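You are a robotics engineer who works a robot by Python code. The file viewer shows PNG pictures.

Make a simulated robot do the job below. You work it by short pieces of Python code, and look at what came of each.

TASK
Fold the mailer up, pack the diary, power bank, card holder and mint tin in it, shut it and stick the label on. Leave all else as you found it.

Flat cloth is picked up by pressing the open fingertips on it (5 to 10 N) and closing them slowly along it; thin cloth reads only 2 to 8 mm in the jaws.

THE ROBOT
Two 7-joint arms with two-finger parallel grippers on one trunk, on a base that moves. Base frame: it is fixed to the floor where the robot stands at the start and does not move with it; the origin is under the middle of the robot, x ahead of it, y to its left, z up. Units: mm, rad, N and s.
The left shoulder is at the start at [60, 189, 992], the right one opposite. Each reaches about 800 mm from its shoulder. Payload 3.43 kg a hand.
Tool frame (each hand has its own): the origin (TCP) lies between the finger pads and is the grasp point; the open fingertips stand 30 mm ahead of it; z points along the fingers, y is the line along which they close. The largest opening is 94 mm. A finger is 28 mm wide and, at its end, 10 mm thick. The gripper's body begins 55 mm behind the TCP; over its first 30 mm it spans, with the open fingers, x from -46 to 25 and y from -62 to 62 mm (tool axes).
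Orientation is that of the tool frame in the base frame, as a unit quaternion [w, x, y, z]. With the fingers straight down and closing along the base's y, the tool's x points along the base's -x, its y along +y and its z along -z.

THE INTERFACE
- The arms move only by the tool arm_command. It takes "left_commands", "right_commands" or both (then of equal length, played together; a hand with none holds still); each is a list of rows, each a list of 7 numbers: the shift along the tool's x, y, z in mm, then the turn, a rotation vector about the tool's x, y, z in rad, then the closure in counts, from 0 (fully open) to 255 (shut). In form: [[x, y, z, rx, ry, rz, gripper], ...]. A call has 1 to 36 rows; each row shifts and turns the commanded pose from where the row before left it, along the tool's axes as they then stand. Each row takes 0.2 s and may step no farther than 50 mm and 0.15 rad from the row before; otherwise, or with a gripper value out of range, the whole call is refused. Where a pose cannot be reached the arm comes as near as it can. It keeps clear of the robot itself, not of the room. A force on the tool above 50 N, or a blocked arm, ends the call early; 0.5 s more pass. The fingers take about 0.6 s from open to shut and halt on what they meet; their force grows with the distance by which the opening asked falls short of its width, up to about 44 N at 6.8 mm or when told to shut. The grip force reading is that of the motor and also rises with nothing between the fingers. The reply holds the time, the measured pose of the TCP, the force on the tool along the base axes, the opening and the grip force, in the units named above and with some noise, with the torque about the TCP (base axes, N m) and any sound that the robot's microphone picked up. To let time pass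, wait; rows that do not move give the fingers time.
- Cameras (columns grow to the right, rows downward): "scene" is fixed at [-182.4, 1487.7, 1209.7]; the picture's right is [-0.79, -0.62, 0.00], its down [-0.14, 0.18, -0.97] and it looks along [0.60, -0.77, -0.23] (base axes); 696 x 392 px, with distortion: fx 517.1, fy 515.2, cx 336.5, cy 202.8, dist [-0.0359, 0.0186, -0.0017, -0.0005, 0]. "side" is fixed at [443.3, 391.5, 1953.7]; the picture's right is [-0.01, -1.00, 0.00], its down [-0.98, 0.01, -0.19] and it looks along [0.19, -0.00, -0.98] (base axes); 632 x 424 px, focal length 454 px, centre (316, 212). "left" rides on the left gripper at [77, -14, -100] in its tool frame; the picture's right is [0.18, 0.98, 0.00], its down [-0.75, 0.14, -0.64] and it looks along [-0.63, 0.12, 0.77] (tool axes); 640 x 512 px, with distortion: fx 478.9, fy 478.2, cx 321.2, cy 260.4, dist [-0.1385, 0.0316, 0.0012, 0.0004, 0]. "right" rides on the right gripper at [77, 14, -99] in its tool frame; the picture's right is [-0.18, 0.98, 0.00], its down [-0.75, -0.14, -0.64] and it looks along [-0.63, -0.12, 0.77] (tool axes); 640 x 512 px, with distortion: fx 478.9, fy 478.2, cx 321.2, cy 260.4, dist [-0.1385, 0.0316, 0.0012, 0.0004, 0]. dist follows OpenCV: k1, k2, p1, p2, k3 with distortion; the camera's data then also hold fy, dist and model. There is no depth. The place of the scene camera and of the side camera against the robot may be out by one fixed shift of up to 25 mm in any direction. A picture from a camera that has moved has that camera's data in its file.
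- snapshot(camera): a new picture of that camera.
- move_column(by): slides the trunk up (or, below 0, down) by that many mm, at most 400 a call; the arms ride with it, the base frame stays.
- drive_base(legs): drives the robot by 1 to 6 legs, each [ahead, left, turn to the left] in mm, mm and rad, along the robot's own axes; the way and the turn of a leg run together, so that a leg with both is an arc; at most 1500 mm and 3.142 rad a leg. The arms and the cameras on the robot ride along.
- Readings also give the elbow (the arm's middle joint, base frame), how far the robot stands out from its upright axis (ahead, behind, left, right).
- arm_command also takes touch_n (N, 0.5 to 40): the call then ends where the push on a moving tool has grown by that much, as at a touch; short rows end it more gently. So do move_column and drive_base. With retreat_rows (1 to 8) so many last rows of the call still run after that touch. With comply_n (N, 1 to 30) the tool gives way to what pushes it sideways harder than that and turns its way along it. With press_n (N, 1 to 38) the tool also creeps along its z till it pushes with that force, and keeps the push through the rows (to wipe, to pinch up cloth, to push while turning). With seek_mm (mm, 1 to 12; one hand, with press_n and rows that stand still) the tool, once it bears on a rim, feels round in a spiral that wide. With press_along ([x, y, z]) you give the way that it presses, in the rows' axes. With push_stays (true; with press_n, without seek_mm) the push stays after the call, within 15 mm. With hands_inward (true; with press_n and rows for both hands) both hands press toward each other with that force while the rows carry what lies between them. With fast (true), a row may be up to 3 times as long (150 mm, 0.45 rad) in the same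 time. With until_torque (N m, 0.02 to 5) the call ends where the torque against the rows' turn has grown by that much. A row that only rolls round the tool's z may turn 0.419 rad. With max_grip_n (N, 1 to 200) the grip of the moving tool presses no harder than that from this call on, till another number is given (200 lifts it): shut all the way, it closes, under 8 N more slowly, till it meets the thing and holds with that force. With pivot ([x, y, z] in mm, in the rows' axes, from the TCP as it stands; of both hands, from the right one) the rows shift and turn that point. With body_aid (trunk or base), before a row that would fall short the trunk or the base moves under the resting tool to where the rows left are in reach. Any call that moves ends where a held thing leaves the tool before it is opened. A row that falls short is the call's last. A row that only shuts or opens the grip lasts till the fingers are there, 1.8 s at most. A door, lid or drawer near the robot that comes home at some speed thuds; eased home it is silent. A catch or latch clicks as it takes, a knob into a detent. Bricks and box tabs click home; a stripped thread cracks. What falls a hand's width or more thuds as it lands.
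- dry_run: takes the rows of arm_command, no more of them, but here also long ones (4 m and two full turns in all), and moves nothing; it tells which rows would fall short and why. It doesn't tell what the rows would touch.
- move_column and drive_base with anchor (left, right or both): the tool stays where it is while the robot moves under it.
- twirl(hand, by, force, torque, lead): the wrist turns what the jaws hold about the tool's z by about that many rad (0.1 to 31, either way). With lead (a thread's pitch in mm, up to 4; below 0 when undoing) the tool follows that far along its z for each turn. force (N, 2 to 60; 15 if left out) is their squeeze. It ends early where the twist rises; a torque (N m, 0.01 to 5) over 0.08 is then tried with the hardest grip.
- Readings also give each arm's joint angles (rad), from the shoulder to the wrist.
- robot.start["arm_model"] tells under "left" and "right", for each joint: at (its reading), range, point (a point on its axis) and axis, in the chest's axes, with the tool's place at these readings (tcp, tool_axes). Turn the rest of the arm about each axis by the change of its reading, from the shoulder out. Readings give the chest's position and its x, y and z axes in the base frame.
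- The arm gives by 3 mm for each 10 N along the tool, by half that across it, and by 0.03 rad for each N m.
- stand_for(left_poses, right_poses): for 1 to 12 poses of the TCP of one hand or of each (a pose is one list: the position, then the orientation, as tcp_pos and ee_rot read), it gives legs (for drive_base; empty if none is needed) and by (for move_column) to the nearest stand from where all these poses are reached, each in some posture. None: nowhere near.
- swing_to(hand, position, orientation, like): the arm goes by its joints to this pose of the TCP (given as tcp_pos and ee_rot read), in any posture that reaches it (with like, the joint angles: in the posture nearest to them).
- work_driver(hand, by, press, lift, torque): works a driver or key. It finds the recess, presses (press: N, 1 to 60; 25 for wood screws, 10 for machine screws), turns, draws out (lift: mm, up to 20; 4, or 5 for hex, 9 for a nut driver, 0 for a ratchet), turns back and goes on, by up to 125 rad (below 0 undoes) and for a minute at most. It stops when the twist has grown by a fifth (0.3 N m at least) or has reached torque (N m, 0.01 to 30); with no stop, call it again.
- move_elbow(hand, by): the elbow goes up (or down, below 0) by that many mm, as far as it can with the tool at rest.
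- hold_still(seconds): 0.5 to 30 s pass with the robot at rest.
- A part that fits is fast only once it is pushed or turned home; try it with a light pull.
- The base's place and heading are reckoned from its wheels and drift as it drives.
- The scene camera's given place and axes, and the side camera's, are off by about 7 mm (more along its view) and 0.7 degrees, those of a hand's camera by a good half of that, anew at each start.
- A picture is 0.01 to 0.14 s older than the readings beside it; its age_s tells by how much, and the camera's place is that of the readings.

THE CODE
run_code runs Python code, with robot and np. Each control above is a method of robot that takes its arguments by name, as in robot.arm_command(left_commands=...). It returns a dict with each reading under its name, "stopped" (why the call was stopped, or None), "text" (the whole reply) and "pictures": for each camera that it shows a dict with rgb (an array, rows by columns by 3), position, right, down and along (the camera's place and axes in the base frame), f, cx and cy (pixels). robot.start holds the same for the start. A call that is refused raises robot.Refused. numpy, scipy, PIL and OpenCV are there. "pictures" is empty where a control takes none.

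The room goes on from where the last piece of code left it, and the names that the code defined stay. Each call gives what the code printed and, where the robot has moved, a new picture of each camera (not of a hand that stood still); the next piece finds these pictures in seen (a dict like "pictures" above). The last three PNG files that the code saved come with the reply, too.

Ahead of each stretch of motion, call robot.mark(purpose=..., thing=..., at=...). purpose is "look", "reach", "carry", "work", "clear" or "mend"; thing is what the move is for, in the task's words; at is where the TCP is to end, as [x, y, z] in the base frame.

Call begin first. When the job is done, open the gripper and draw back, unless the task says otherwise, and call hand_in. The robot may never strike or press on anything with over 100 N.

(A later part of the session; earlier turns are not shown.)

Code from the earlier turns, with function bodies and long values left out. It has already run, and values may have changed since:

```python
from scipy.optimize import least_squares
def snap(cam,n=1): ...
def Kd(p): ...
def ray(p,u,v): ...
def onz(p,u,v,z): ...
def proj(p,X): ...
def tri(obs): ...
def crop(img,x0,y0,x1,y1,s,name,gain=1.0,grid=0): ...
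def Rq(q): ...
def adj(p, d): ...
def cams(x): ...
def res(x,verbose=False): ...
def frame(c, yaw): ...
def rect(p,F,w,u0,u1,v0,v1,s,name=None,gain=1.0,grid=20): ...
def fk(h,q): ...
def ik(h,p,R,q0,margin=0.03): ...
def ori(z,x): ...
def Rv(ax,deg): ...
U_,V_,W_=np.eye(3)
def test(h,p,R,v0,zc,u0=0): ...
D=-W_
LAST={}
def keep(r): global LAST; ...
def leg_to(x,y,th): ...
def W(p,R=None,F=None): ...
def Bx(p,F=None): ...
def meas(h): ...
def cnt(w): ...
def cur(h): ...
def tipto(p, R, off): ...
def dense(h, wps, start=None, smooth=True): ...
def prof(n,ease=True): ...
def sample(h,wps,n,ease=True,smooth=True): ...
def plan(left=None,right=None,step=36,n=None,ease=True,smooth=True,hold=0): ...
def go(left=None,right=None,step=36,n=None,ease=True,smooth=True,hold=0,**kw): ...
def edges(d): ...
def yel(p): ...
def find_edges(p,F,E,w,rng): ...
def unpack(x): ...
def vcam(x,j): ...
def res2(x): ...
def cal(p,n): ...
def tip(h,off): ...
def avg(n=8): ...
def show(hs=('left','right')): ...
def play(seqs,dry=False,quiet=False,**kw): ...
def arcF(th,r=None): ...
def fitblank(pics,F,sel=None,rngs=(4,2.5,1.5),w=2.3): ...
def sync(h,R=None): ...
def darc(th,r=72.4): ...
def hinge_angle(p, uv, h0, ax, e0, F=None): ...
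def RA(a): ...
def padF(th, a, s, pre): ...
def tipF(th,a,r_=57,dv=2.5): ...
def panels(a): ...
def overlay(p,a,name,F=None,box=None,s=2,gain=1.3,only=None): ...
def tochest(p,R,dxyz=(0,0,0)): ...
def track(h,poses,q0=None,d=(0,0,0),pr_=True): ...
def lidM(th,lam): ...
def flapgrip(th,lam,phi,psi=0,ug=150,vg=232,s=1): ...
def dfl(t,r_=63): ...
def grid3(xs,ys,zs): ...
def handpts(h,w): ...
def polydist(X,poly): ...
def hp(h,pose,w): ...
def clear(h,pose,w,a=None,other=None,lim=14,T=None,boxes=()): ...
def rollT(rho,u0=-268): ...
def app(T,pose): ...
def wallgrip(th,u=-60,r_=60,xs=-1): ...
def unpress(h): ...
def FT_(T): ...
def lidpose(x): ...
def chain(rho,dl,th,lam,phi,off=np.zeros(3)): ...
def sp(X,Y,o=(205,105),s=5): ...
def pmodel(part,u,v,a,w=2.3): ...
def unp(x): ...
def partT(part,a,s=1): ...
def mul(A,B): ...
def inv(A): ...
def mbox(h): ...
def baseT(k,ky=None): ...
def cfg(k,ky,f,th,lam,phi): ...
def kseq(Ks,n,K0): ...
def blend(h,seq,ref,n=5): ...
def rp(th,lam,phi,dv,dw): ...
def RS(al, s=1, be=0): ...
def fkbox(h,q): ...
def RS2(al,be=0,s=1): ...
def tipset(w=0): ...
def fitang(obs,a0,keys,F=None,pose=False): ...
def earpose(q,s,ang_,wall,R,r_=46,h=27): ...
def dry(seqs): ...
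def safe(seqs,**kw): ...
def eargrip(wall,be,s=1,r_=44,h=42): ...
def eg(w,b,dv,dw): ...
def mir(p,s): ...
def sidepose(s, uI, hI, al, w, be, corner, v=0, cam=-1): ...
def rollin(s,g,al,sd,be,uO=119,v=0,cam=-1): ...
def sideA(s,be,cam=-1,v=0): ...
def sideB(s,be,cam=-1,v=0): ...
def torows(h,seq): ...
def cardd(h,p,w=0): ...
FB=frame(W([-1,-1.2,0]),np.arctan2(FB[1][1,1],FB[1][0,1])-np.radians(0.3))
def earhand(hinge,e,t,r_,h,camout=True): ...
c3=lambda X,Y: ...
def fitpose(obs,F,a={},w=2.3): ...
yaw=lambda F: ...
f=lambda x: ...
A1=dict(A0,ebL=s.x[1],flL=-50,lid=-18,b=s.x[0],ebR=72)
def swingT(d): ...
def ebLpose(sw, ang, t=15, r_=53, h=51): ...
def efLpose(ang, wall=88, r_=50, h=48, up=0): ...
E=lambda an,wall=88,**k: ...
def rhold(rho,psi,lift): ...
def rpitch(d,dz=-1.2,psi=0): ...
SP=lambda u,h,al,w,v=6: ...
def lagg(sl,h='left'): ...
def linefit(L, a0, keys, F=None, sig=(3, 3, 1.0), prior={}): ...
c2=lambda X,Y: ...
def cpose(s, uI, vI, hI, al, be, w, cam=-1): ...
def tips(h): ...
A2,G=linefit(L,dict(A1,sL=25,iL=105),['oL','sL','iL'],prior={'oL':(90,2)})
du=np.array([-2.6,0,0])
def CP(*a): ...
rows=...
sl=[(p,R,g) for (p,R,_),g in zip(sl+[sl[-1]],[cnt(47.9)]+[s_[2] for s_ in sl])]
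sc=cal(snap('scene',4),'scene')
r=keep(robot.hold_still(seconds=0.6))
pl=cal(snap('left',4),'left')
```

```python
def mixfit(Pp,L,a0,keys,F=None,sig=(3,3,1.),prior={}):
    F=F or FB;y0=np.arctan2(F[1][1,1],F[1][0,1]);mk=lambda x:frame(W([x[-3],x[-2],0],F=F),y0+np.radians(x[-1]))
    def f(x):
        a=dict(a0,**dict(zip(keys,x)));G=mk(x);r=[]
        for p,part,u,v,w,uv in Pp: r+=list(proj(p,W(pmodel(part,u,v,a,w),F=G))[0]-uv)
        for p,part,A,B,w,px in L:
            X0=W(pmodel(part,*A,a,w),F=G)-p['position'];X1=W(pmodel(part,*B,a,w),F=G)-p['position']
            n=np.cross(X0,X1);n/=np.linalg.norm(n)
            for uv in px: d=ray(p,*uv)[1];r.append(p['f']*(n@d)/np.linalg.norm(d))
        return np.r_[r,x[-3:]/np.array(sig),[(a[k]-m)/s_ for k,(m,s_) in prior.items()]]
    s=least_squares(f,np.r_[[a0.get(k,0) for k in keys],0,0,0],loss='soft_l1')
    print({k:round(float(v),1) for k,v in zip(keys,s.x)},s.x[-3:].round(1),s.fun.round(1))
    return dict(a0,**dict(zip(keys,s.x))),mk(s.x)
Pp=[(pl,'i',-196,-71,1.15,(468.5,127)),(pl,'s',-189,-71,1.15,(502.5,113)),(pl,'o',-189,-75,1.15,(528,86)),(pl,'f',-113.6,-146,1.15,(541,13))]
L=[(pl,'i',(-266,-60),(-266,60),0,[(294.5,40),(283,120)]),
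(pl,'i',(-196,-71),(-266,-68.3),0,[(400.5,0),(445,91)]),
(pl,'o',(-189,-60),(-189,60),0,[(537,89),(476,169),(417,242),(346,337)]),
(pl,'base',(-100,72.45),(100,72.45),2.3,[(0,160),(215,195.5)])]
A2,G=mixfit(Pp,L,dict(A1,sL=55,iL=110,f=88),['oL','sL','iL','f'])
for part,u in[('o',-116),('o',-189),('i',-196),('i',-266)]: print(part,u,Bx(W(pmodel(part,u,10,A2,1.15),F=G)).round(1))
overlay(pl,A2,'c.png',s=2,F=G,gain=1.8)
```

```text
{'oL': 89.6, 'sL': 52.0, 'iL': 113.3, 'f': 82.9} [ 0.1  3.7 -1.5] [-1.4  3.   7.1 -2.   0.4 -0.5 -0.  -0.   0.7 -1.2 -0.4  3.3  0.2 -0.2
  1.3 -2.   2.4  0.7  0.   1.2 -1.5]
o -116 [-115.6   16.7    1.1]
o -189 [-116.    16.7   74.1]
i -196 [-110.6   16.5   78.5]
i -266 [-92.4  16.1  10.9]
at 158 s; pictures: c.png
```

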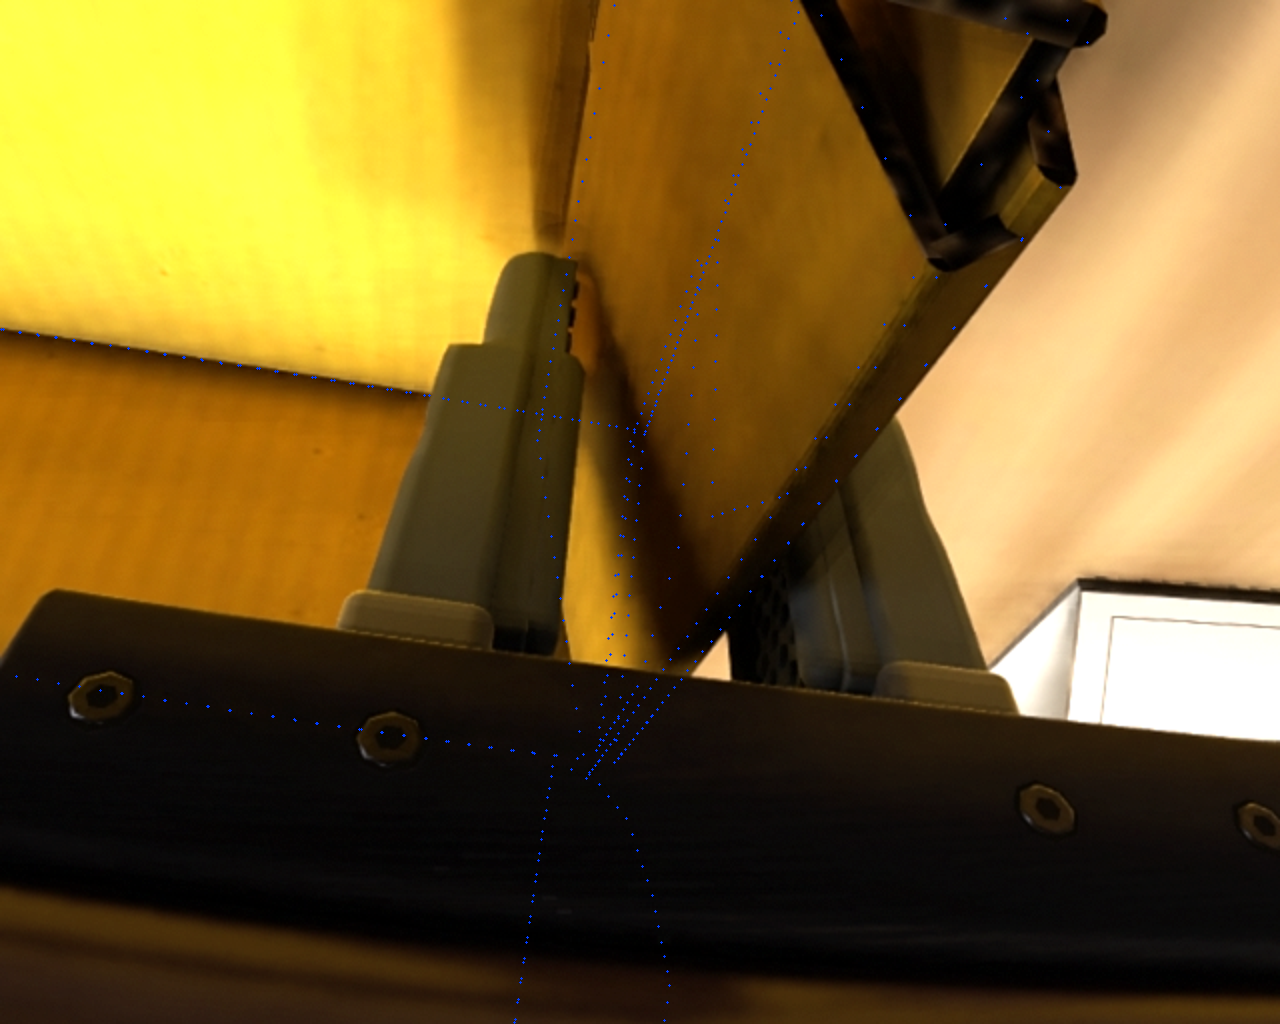

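```python
def toFB(G,pose):
    p,R=W(pose[0],pose[1],F=G);return (Bx(p),FB[1].T@R)+tuple(pose[2:])
GL=G
def CG(uO,vI,hI,be,w,al=0,G=None): 
    p,R,g=cpose(-1,uO-w,vI,hI,al,be,w);return toFB(G or GL,(p,R,g))
n=12;ws=np.linspace(26.2,13.2,n+1)[1:]
sl=[CG(121.4,0.5+3*t,20-3*t,24+4*t,w) for t,w in zip(np.linspace(0,1,n+1)[1:],ws)]
gw=[26.2,23,23,23,19.7,19.7,19.7,16.5,16.5,16.5,13.2,13.2,13.2,13.2]
sl=[(p,R,cnt(w)) for (p,R,_),w in zip(sl+[sl[-1]]*2,gw)]
print(cur('left')[0],sl[0][0],sl[-1][0])
robot.mark(purpose='work',thing='mailer: press left inner wall out against the ears',at=W(sl[-1][0]).tolist())
r=safe({'left':sl});show(['right']);tips('left')
pl=cal(snap('left',4),'left')
overlay(pl,dict(A2,sL=67,iL=113,f=85),'a.png',s=2,F=G,gain=2.2)
```

```text
[-109.46129726    7.6344989    52.99519884] [-108.66587683    7.64209427   52.8535347 ] [-114.60620389    8.42559967   50.06102966]
stopped in row 4 (left hand): the held thing left the tool; the commanded pose is now the measured one | time: 159.1
left tcp [-107.6    9.5   53.8] off [0. 0. 0.] [0. 0. 0.] F [0.3 0.2 1.9] T [-0.01 -0.04 -0.01] w 25.8 g 1.7
right tcp [112.3  32.1  36.5] off [-1.   2.2  1.5] [ 0.7  1.8 -0.3] F [-0.1 -0.6  0. ] T [-0.06  0.14 -0.02] w 6.5 g 29.5
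[array([-94. ,  34.4,  32.4]), array([-94.9,   9. ,  20.6])]
[array([-119.8,   35.2,   32.5]), array([-120.7,    9.8,   20.8])]
at 159 s; pictures: scene, left, side, a.png
```

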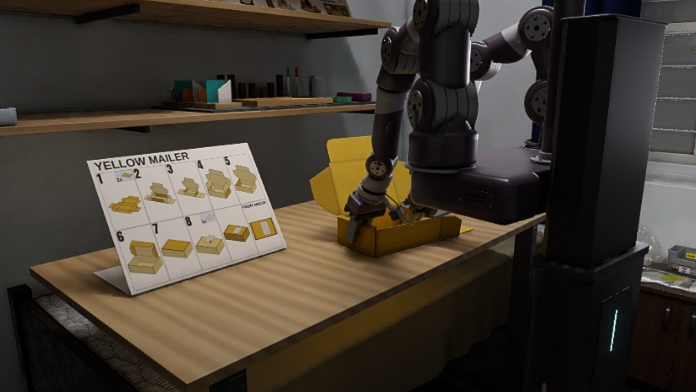

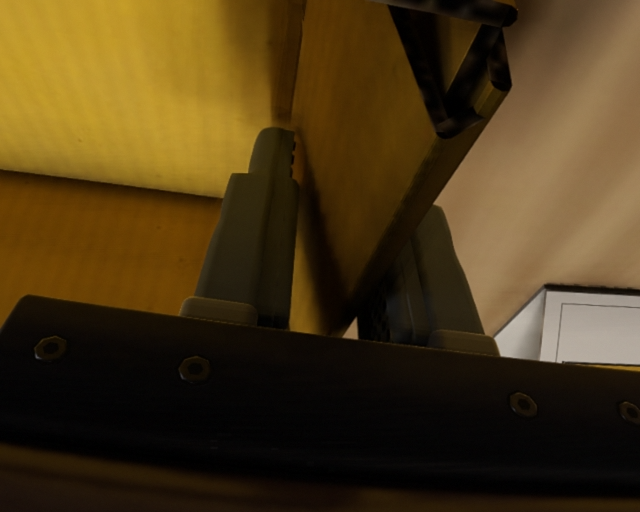

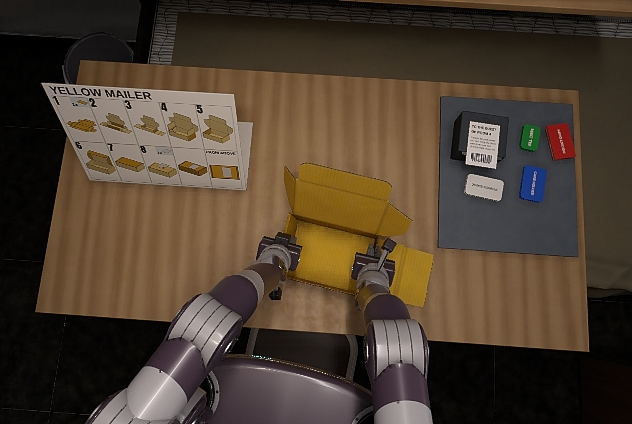

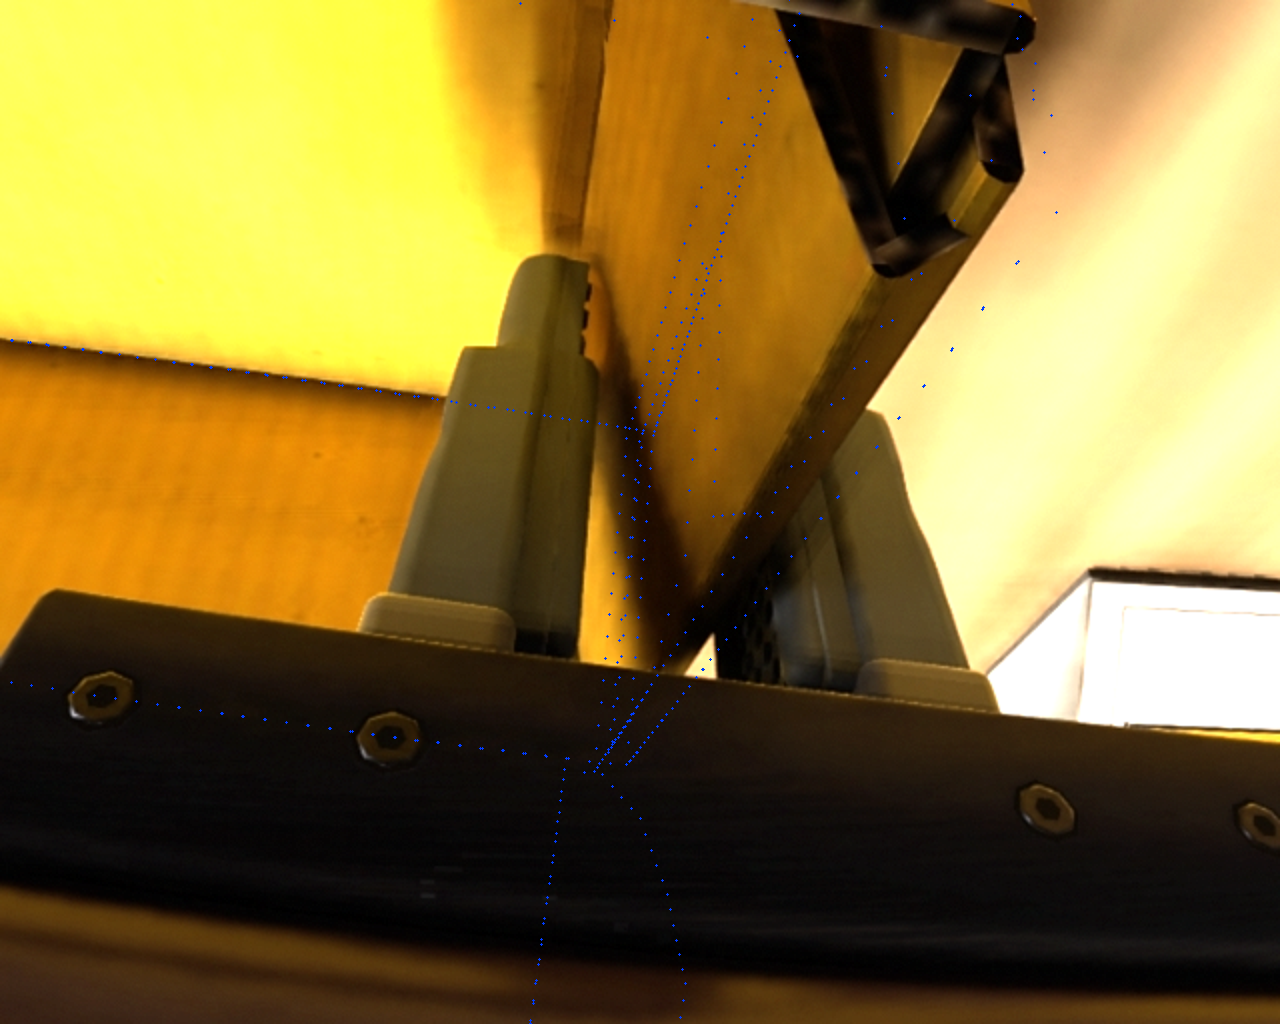

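```python
n=8
fin=CG(120.3,3.5,17,28,13.4)
sl=plan(left=[fin],n=n,ease=False)['left'];sl=[(p,R,255) for p,R,g in sl];sl+=[sl[-1]]*5
print(cur('left')[0],fin[0])
robot.mark(purpose='work',thing='mailer: press left inner wall out against the ears',at=W(sl[-1][0]).tolist())
r=safe({'left':sl},max_grip_n=15);show(['right']);tips('left')
pl=cal(snap('left',4),'left')
overlay(pl,dict(A2,sL=67,iL=113,f=85),'a.png',s=2,F=G,gain=2.2)
```

```text
[-107.59337549    9.53572585   53.82688666] [-113.40659209    8.39507835   50.06102966]
None | time: 162.3
left tcp [-112.7    8.5   51.5] off [0.7 0.1 1.5] [ 0.  -0.   0.2] Fm [1.2 0.7 7. ] T [-0.1   0.02  0.11] w 13.1 g 12.7
right tcp [112.9  31.3  35.9] off [-0.4  1.4  0.9] [ 0.8  1.8 -0.4] Fm [2.1 0.3 1.8] T [ 0.07  0.1  -0.1 ] w 6.5 g 30.1
[array([-105.5,   34.8,   31.6]), array([-106.1,   10.1,   18.5])]
[array([-118.6,   35.1,   31.6]), array([-119.2,   10.4,   18.5])]
at 162 s; pictures: scene, left, side, a.png
```

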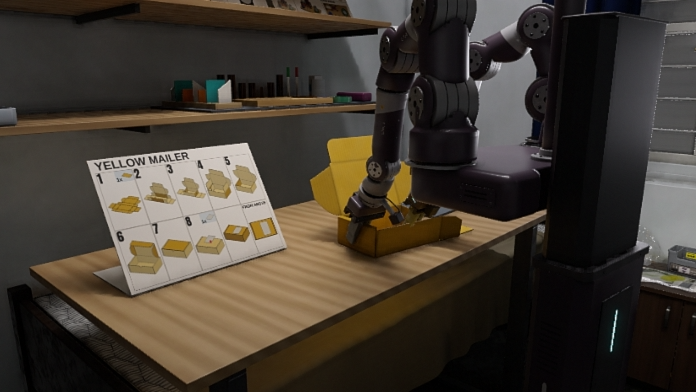

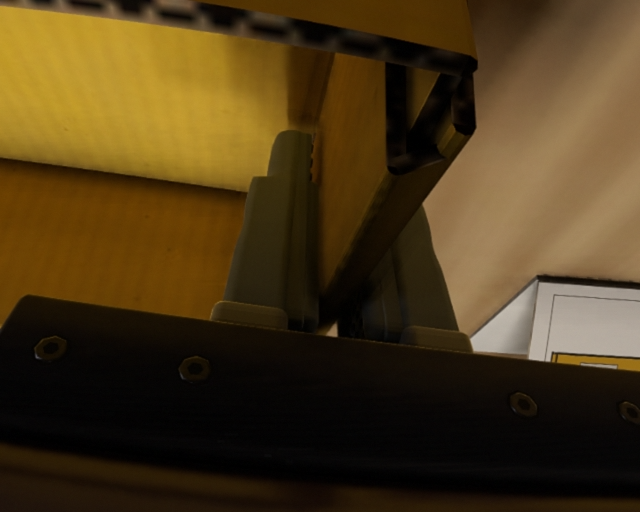

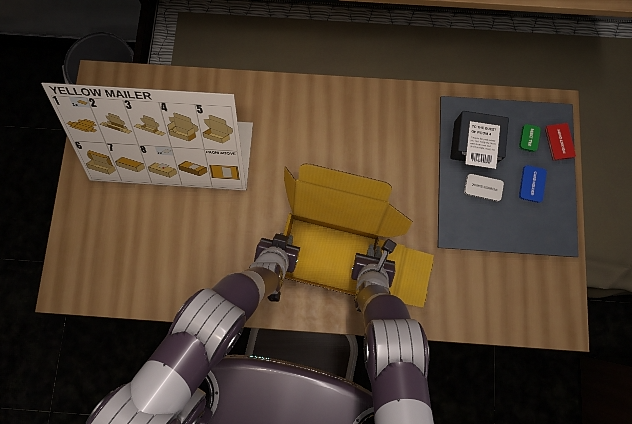

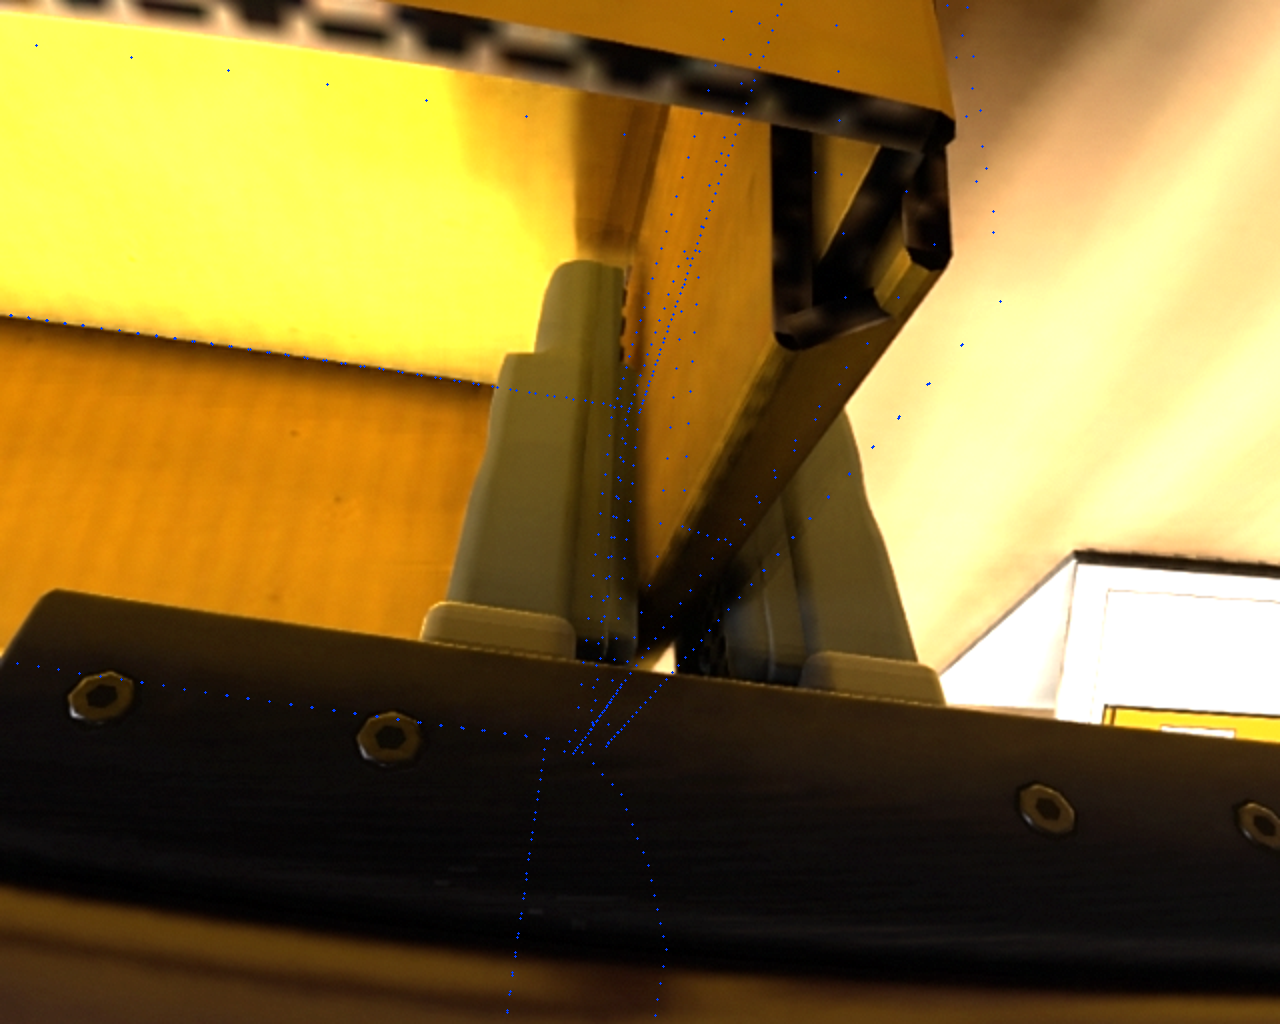

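```python
pl=cal(snap('left',8),'left')
crop(pl['rgb'],360,30,500,200,6,'a.png',2.6,grid=10)
crop(pl['rgb'],260,30,380,200,6,'b.png',2.2,grid=10)
Pp=[(pl,'i',-196,-71,1.15,c2(792,338)),(pl,'s',-189,-71,1.15,c2(880,303)),(pl,'o',-189,-75,1.15,c2(930,255)),(pl,'f',-113.6,-146,1.15,c2(932,130))]
L=[(pl,'i',(-196,-71),(-266,-68.3),0,[c2(771,128),c2(773,310)]),
(pl,'o',(-189,-60),(-189,60),0,[c2(950,262),c2(845,408),c2(722,575),c2(645,668)]),
(pl,'f',(-100,-146),(100,-146),2.3,[c2(0,12),c2(450,70),c2(770,122)]),
(pl,'base',(-100,72.45),(100,72.45),2.3,[c2(0,316),c2(495,387)])]
A3,G=mixfit(Pp,L,dict(A2,sL=65,iL=113,f=85),['oL','sL','iL','f'],F=GL)
for part,u in[('o',-116),('o',-189),('i',-196),('i',-269)]: print(part,u,pmodel(part,u,10,A3,1.15).round(1))
print(Bx(G[0]),yaw(G)-yaw(FB))
overlay(pl,A3,'c.png',s=2,F=G,gain=1.8)
```

```text
{'oL': 89.8, 'sL': 53.4, 'iL': 126.3, 'f': 83.9} [2.8 0.6 0.8] [-0.8  7.1  8.9 -0.7 -0.1 -0.2 -0.2  1.9 -0.2  2.3  0.  -0.   0.5  4.
 -1.2 -1.4  0.5 -1.  -2.   0.9  0.2  0.8]
o -116 [-116.    10.     1.2]
o -189 [-116.2   10.    74.1]
i -196 [-110.6   10.    78.3]
i -269 [-110.    10.     5.3]
[2.93641494 4.28248936 0.        ] -0.6838828154705379
at 162 s; pictures: a.png, b.png, c.png
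```

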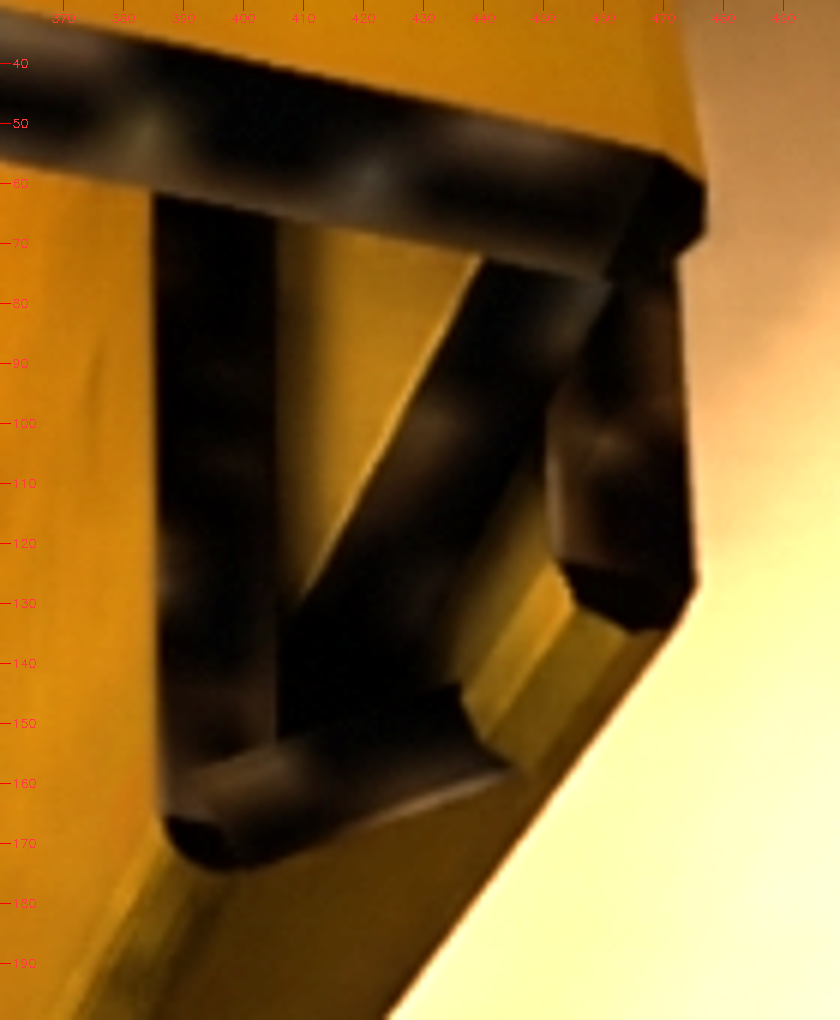

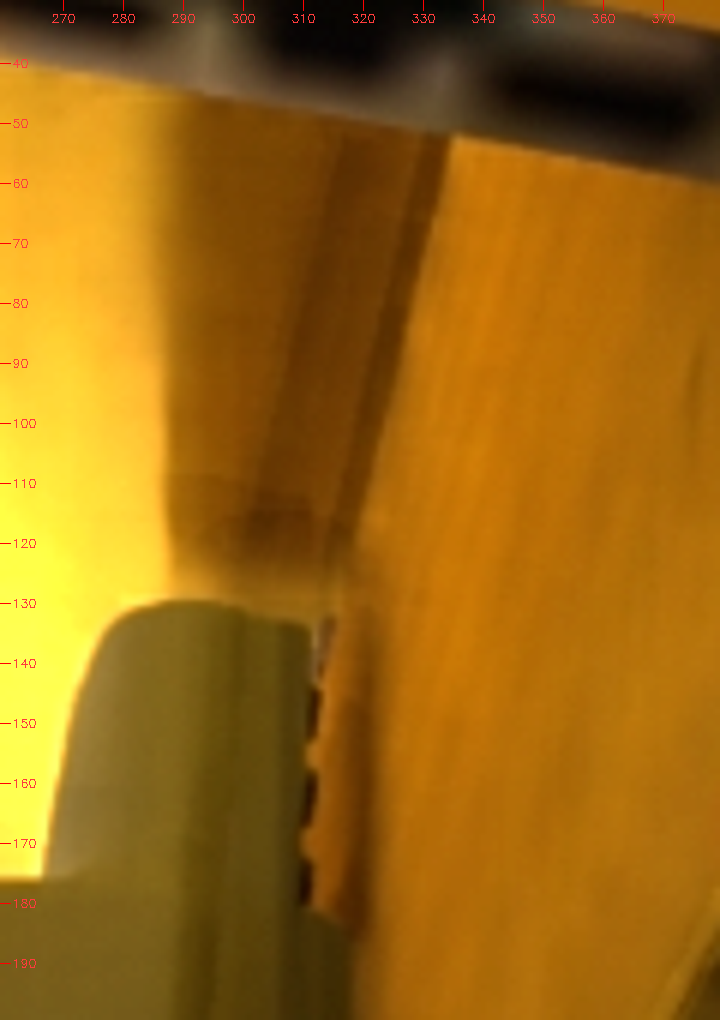

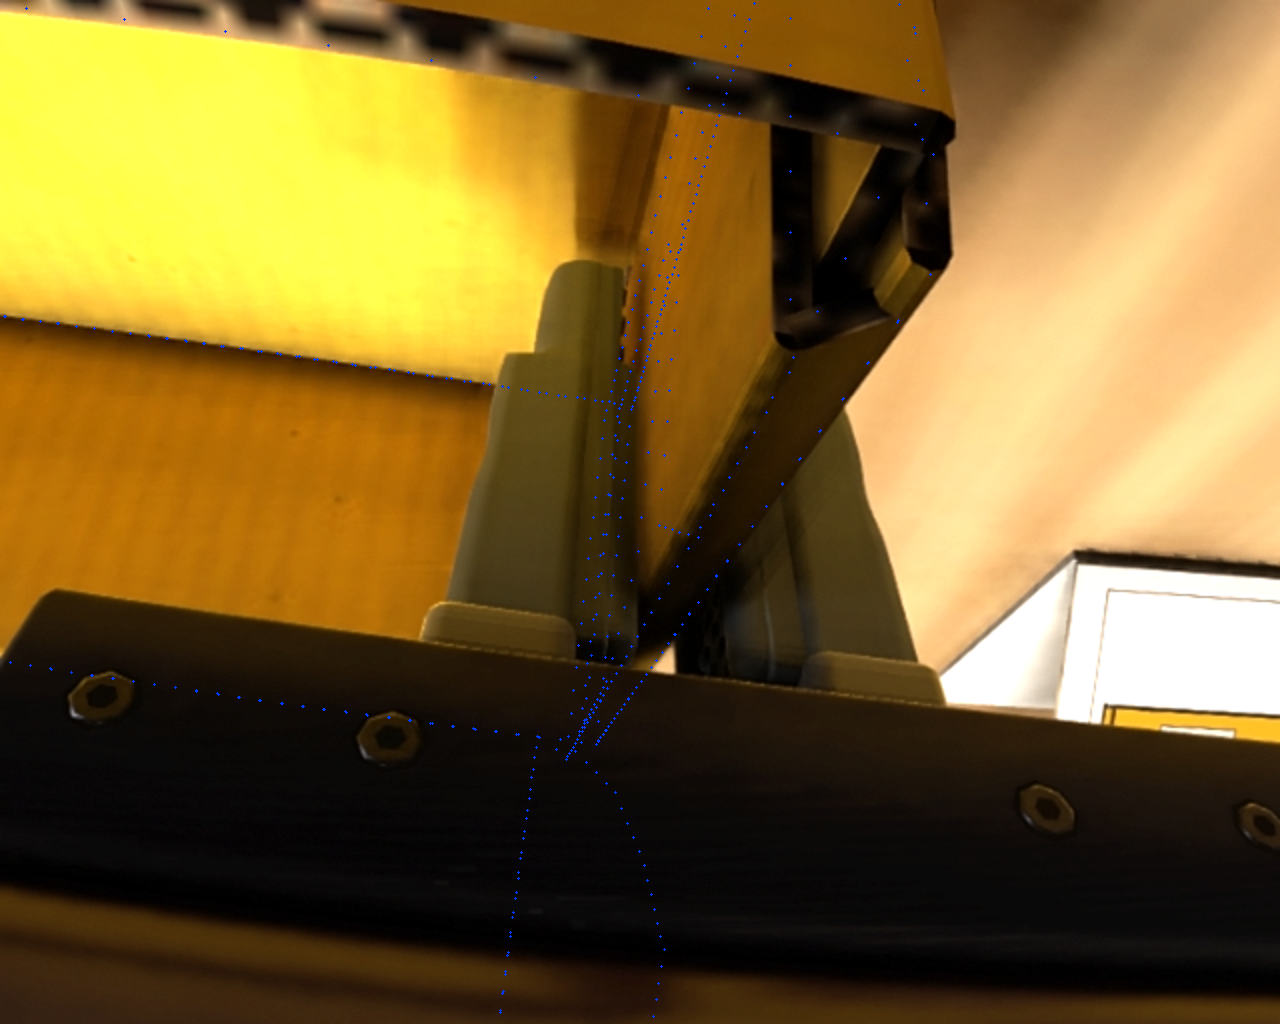

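```python
p,R=cur('left')
sl=[(p,Rv(U_,d)@R,255) for d in(0.7,1.4,2.0)];sl+=[sl[-1]]*13
along=(sl[-1][1].T@D).tolist()
robot.mark(purpose='work',thing='mailer: press left wall top down till the tabs click',at=W(p+[0,0,-12]).tolist())
r=play({'left':sl},press_n=30,press_along=along,push_stays=True);show(['right']);tips('left');print(tip('left',[25,0,-55]))
pl=cal(snap('left',4),'left')
crop(pl['rgb'],240,0,560,340,3,'a.png',2.4,grid=20)
```

```text
None | time: 165.7
left tcp [-112.9    7.6   39.8] off [0. 0. 0.] [0. 0. 0.] Fm [-1.8 -0.  26.2] T [-0.84  0.1   0.23] w 13.2 g 13.7
right tcp [114.5  30.7  37.8] off [1.2 0.7 2.8] [ 0.8  1.7 -0.5] Fm [2.2 1.6 0.7] T [-0.01  0.08 -0.11] w 6.5 g 30.4
[array([-105.6,   34.3,   20.6]), array([-106.3,   10. ,    6.8])]
[array([-118.8,   34.7,   20.6]), array([-119.5,   10.3,    6.8])]
[-114.05245064  -41.22299126   75.43896067]
at 166 s; pictures: scene, left, side, a.png
```

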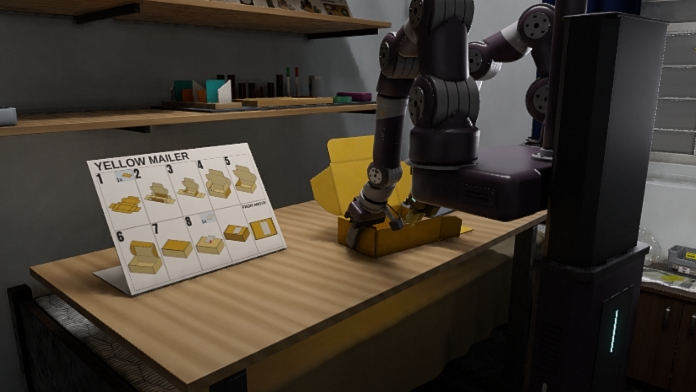

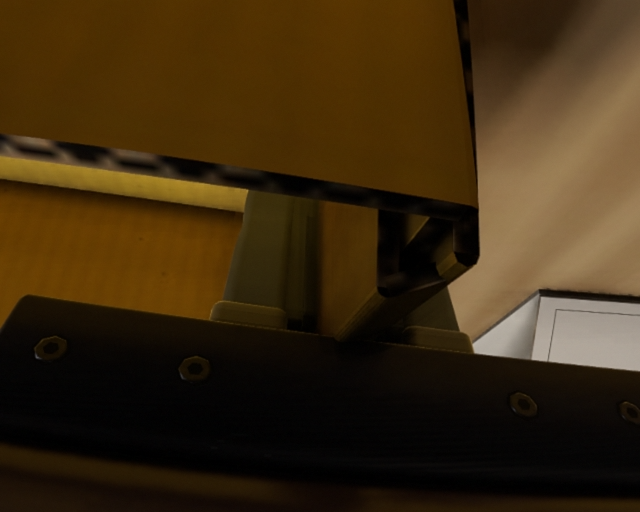

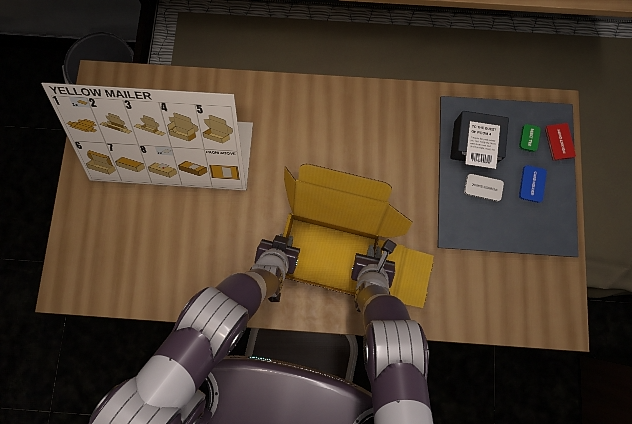

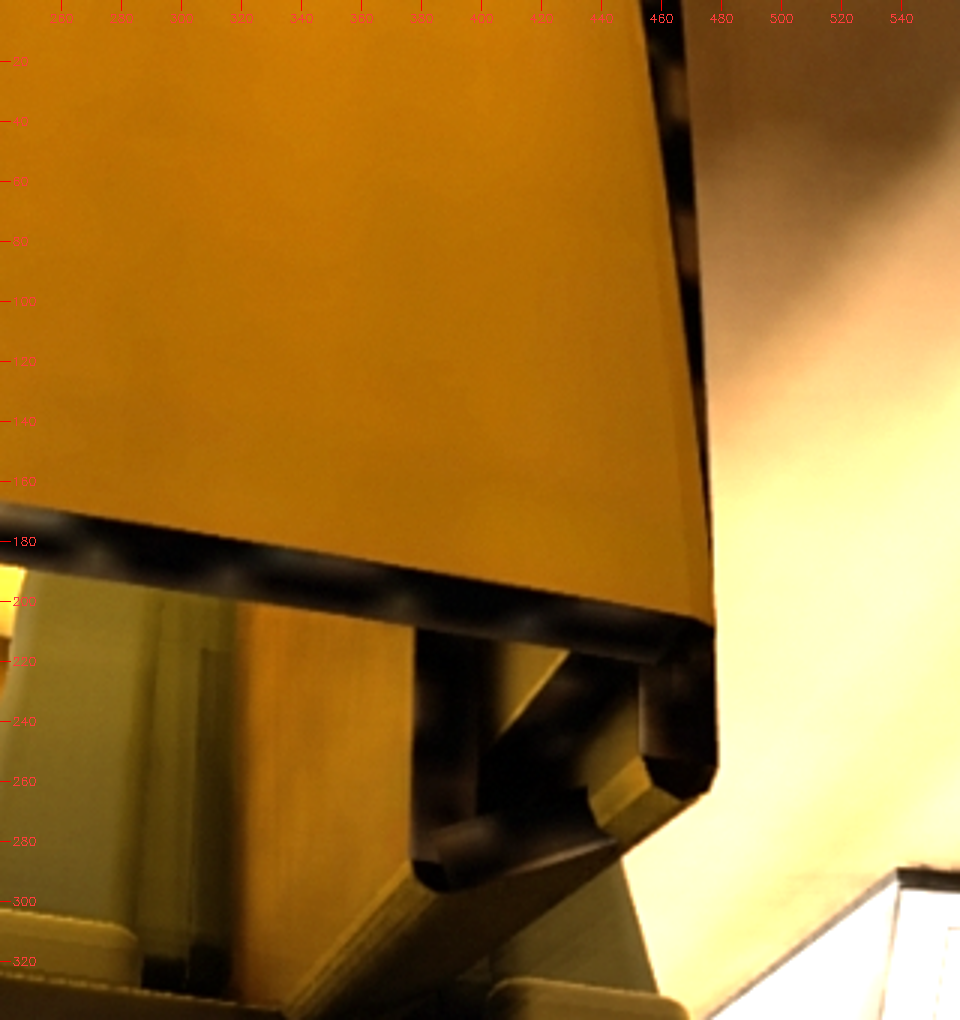

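```python
p,R=cur('left')
sl=[(p,R,255)]*16
r=play({'left':sl},press_n=37,press_along=(R.T@D).tolist(),push_stays=True,max_grip_n=9);show(['right']);tips('left');print(tip('left',[25,0,-55]))
pl=cal(snap('left',4),'left')
crop(pl['rgb'],240,0,560,340,3,'a.png',2.4,grid=20)
```

```text
None | time: 169.4 heard: click, click
left tcp [-111.3    7.1   36.7] off [0. 0. 0.] [0. 0. 0.] Fm [-3.5 -0.8 35.5] T [-1.4   0.16  0.17] w 13.6 g 10.6
right tcp [114.6  30.3  38. ] off [1.3 0.3 3. ] [ 0.8  1.7 -0.5] Fm [2.4 1.6 0.1] T [-0.03  0.09 -0.12] w 6.5 g 29.6
[array([-104. ,   33.6,   17. ]), array([-104.6,    9. ,    3.7])]
[array([-117.6,   33.8,   17. ]), array([-118.2,    9.2,    3.7])]
[-112.22110114  -41.06523975   73.1737013 ]
at 169 s; pictures: scene, left, side, a.png
```

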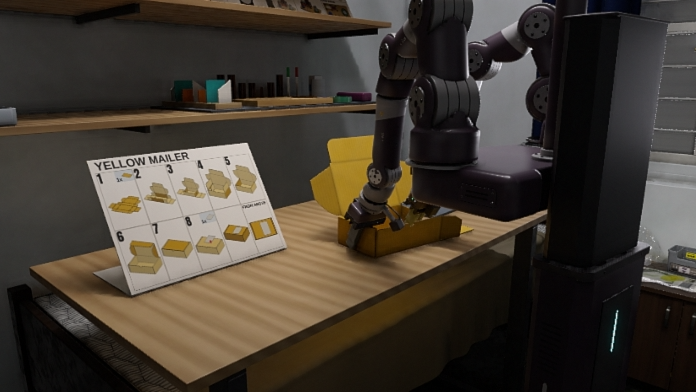

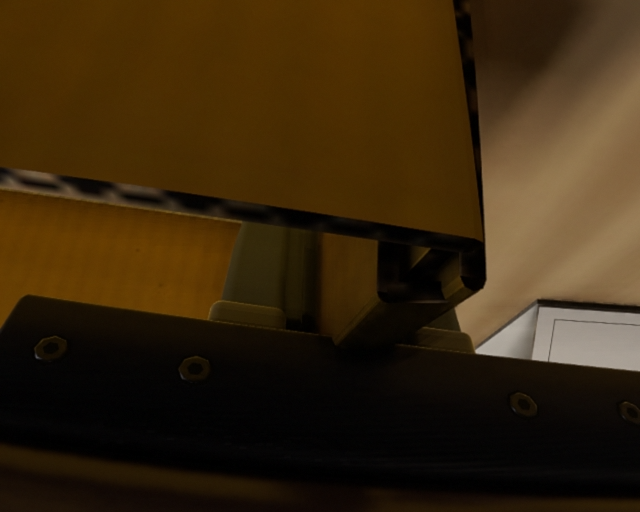

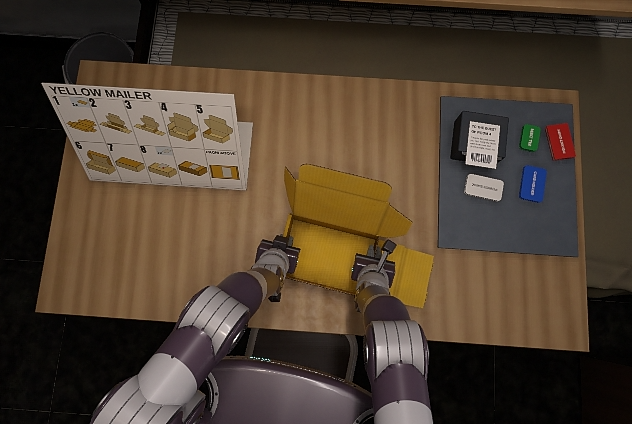

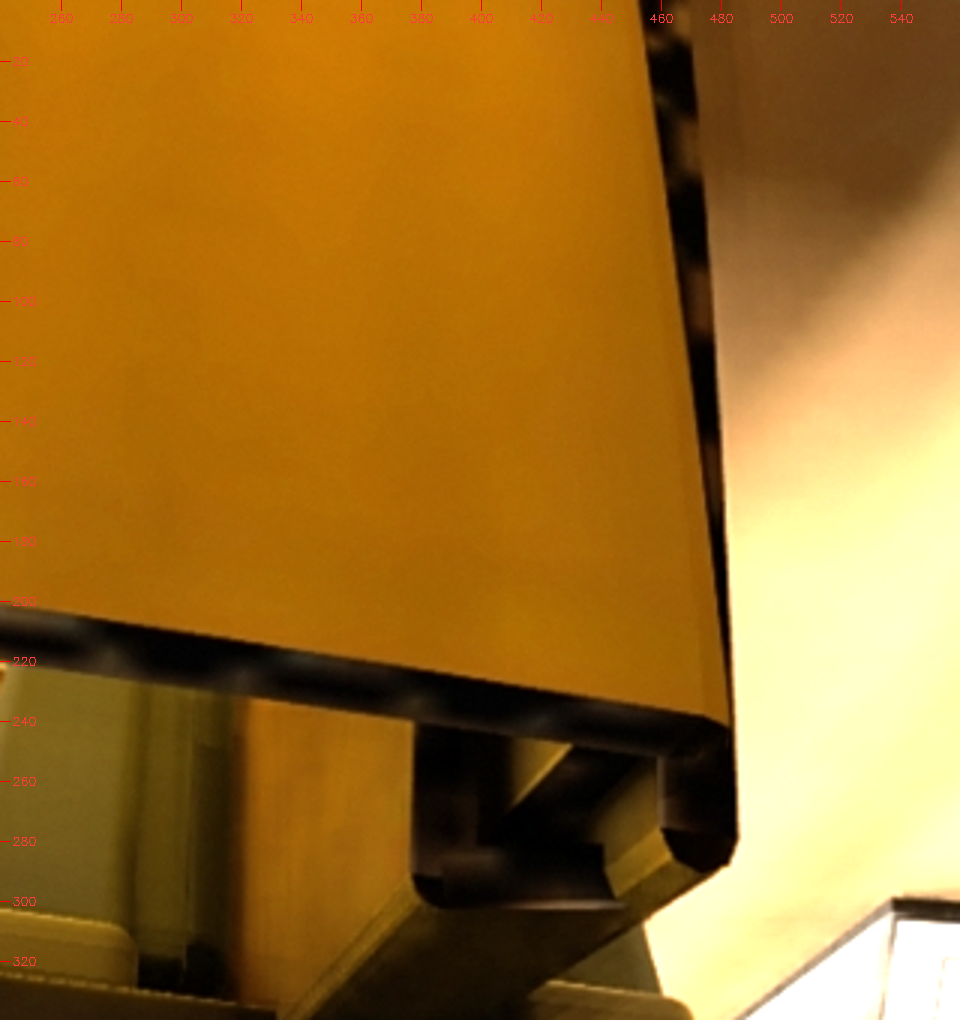

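```python
p,R=cur('left')
robot.mark(purpose='work',thing='mailer: hold the box by its locked left wall',at=W(p).tolist())
r=play({'left':[(p,R,255)]*4},press_n=10,press_along=(R.T@D).tolist(),push_stays=True,max_grip_n=20);show(['right']);tips('left')
sd=cal(snap('side',6),'side');sc=cal(snap('scene',6),'scene');pr=cal(snap('right',4),'right')
A1.update(oL=90,sL=88,iL=92,f=85,b=87,ebL=90,efL=90,ebR=90)
overlay(sd,A1,'a.png',box=(260,150,460,330),s=5,F=G)
overlay(pr,A1,'b.png',s=2,F=G)
overlay(sc,A1,'c.png',box=(300,170,480,280),s=6,F=G,gain=1.6)
```

```text
None | time: 170.5
left tcp [-112.9    6.9   38.1] off [0. 0. 0.] [0. 0. 0.] Fm [-0.8  1.4 15.6] T [-1.1   0.02  0.3 ] w 13.2 g 20.5
right tcp [114.2  31.1  38.1] off [0.9 1.2 3.1] [ 0.8  1.8 -0.4] Fm [ 2.  -0.8  1.6] T [ 0.04  0.15 -0.05] w 6.5 g 30.1
[array([-105.9,   33.5,   18.5]), array([-106.4,    8.9,    5.1])]
[array([-119.1,   33.7,   18.5]), array([-119.6,    9.1,    5.1])]
at 170 s; pictures: scene, side, a.png, b.png, c.png
```

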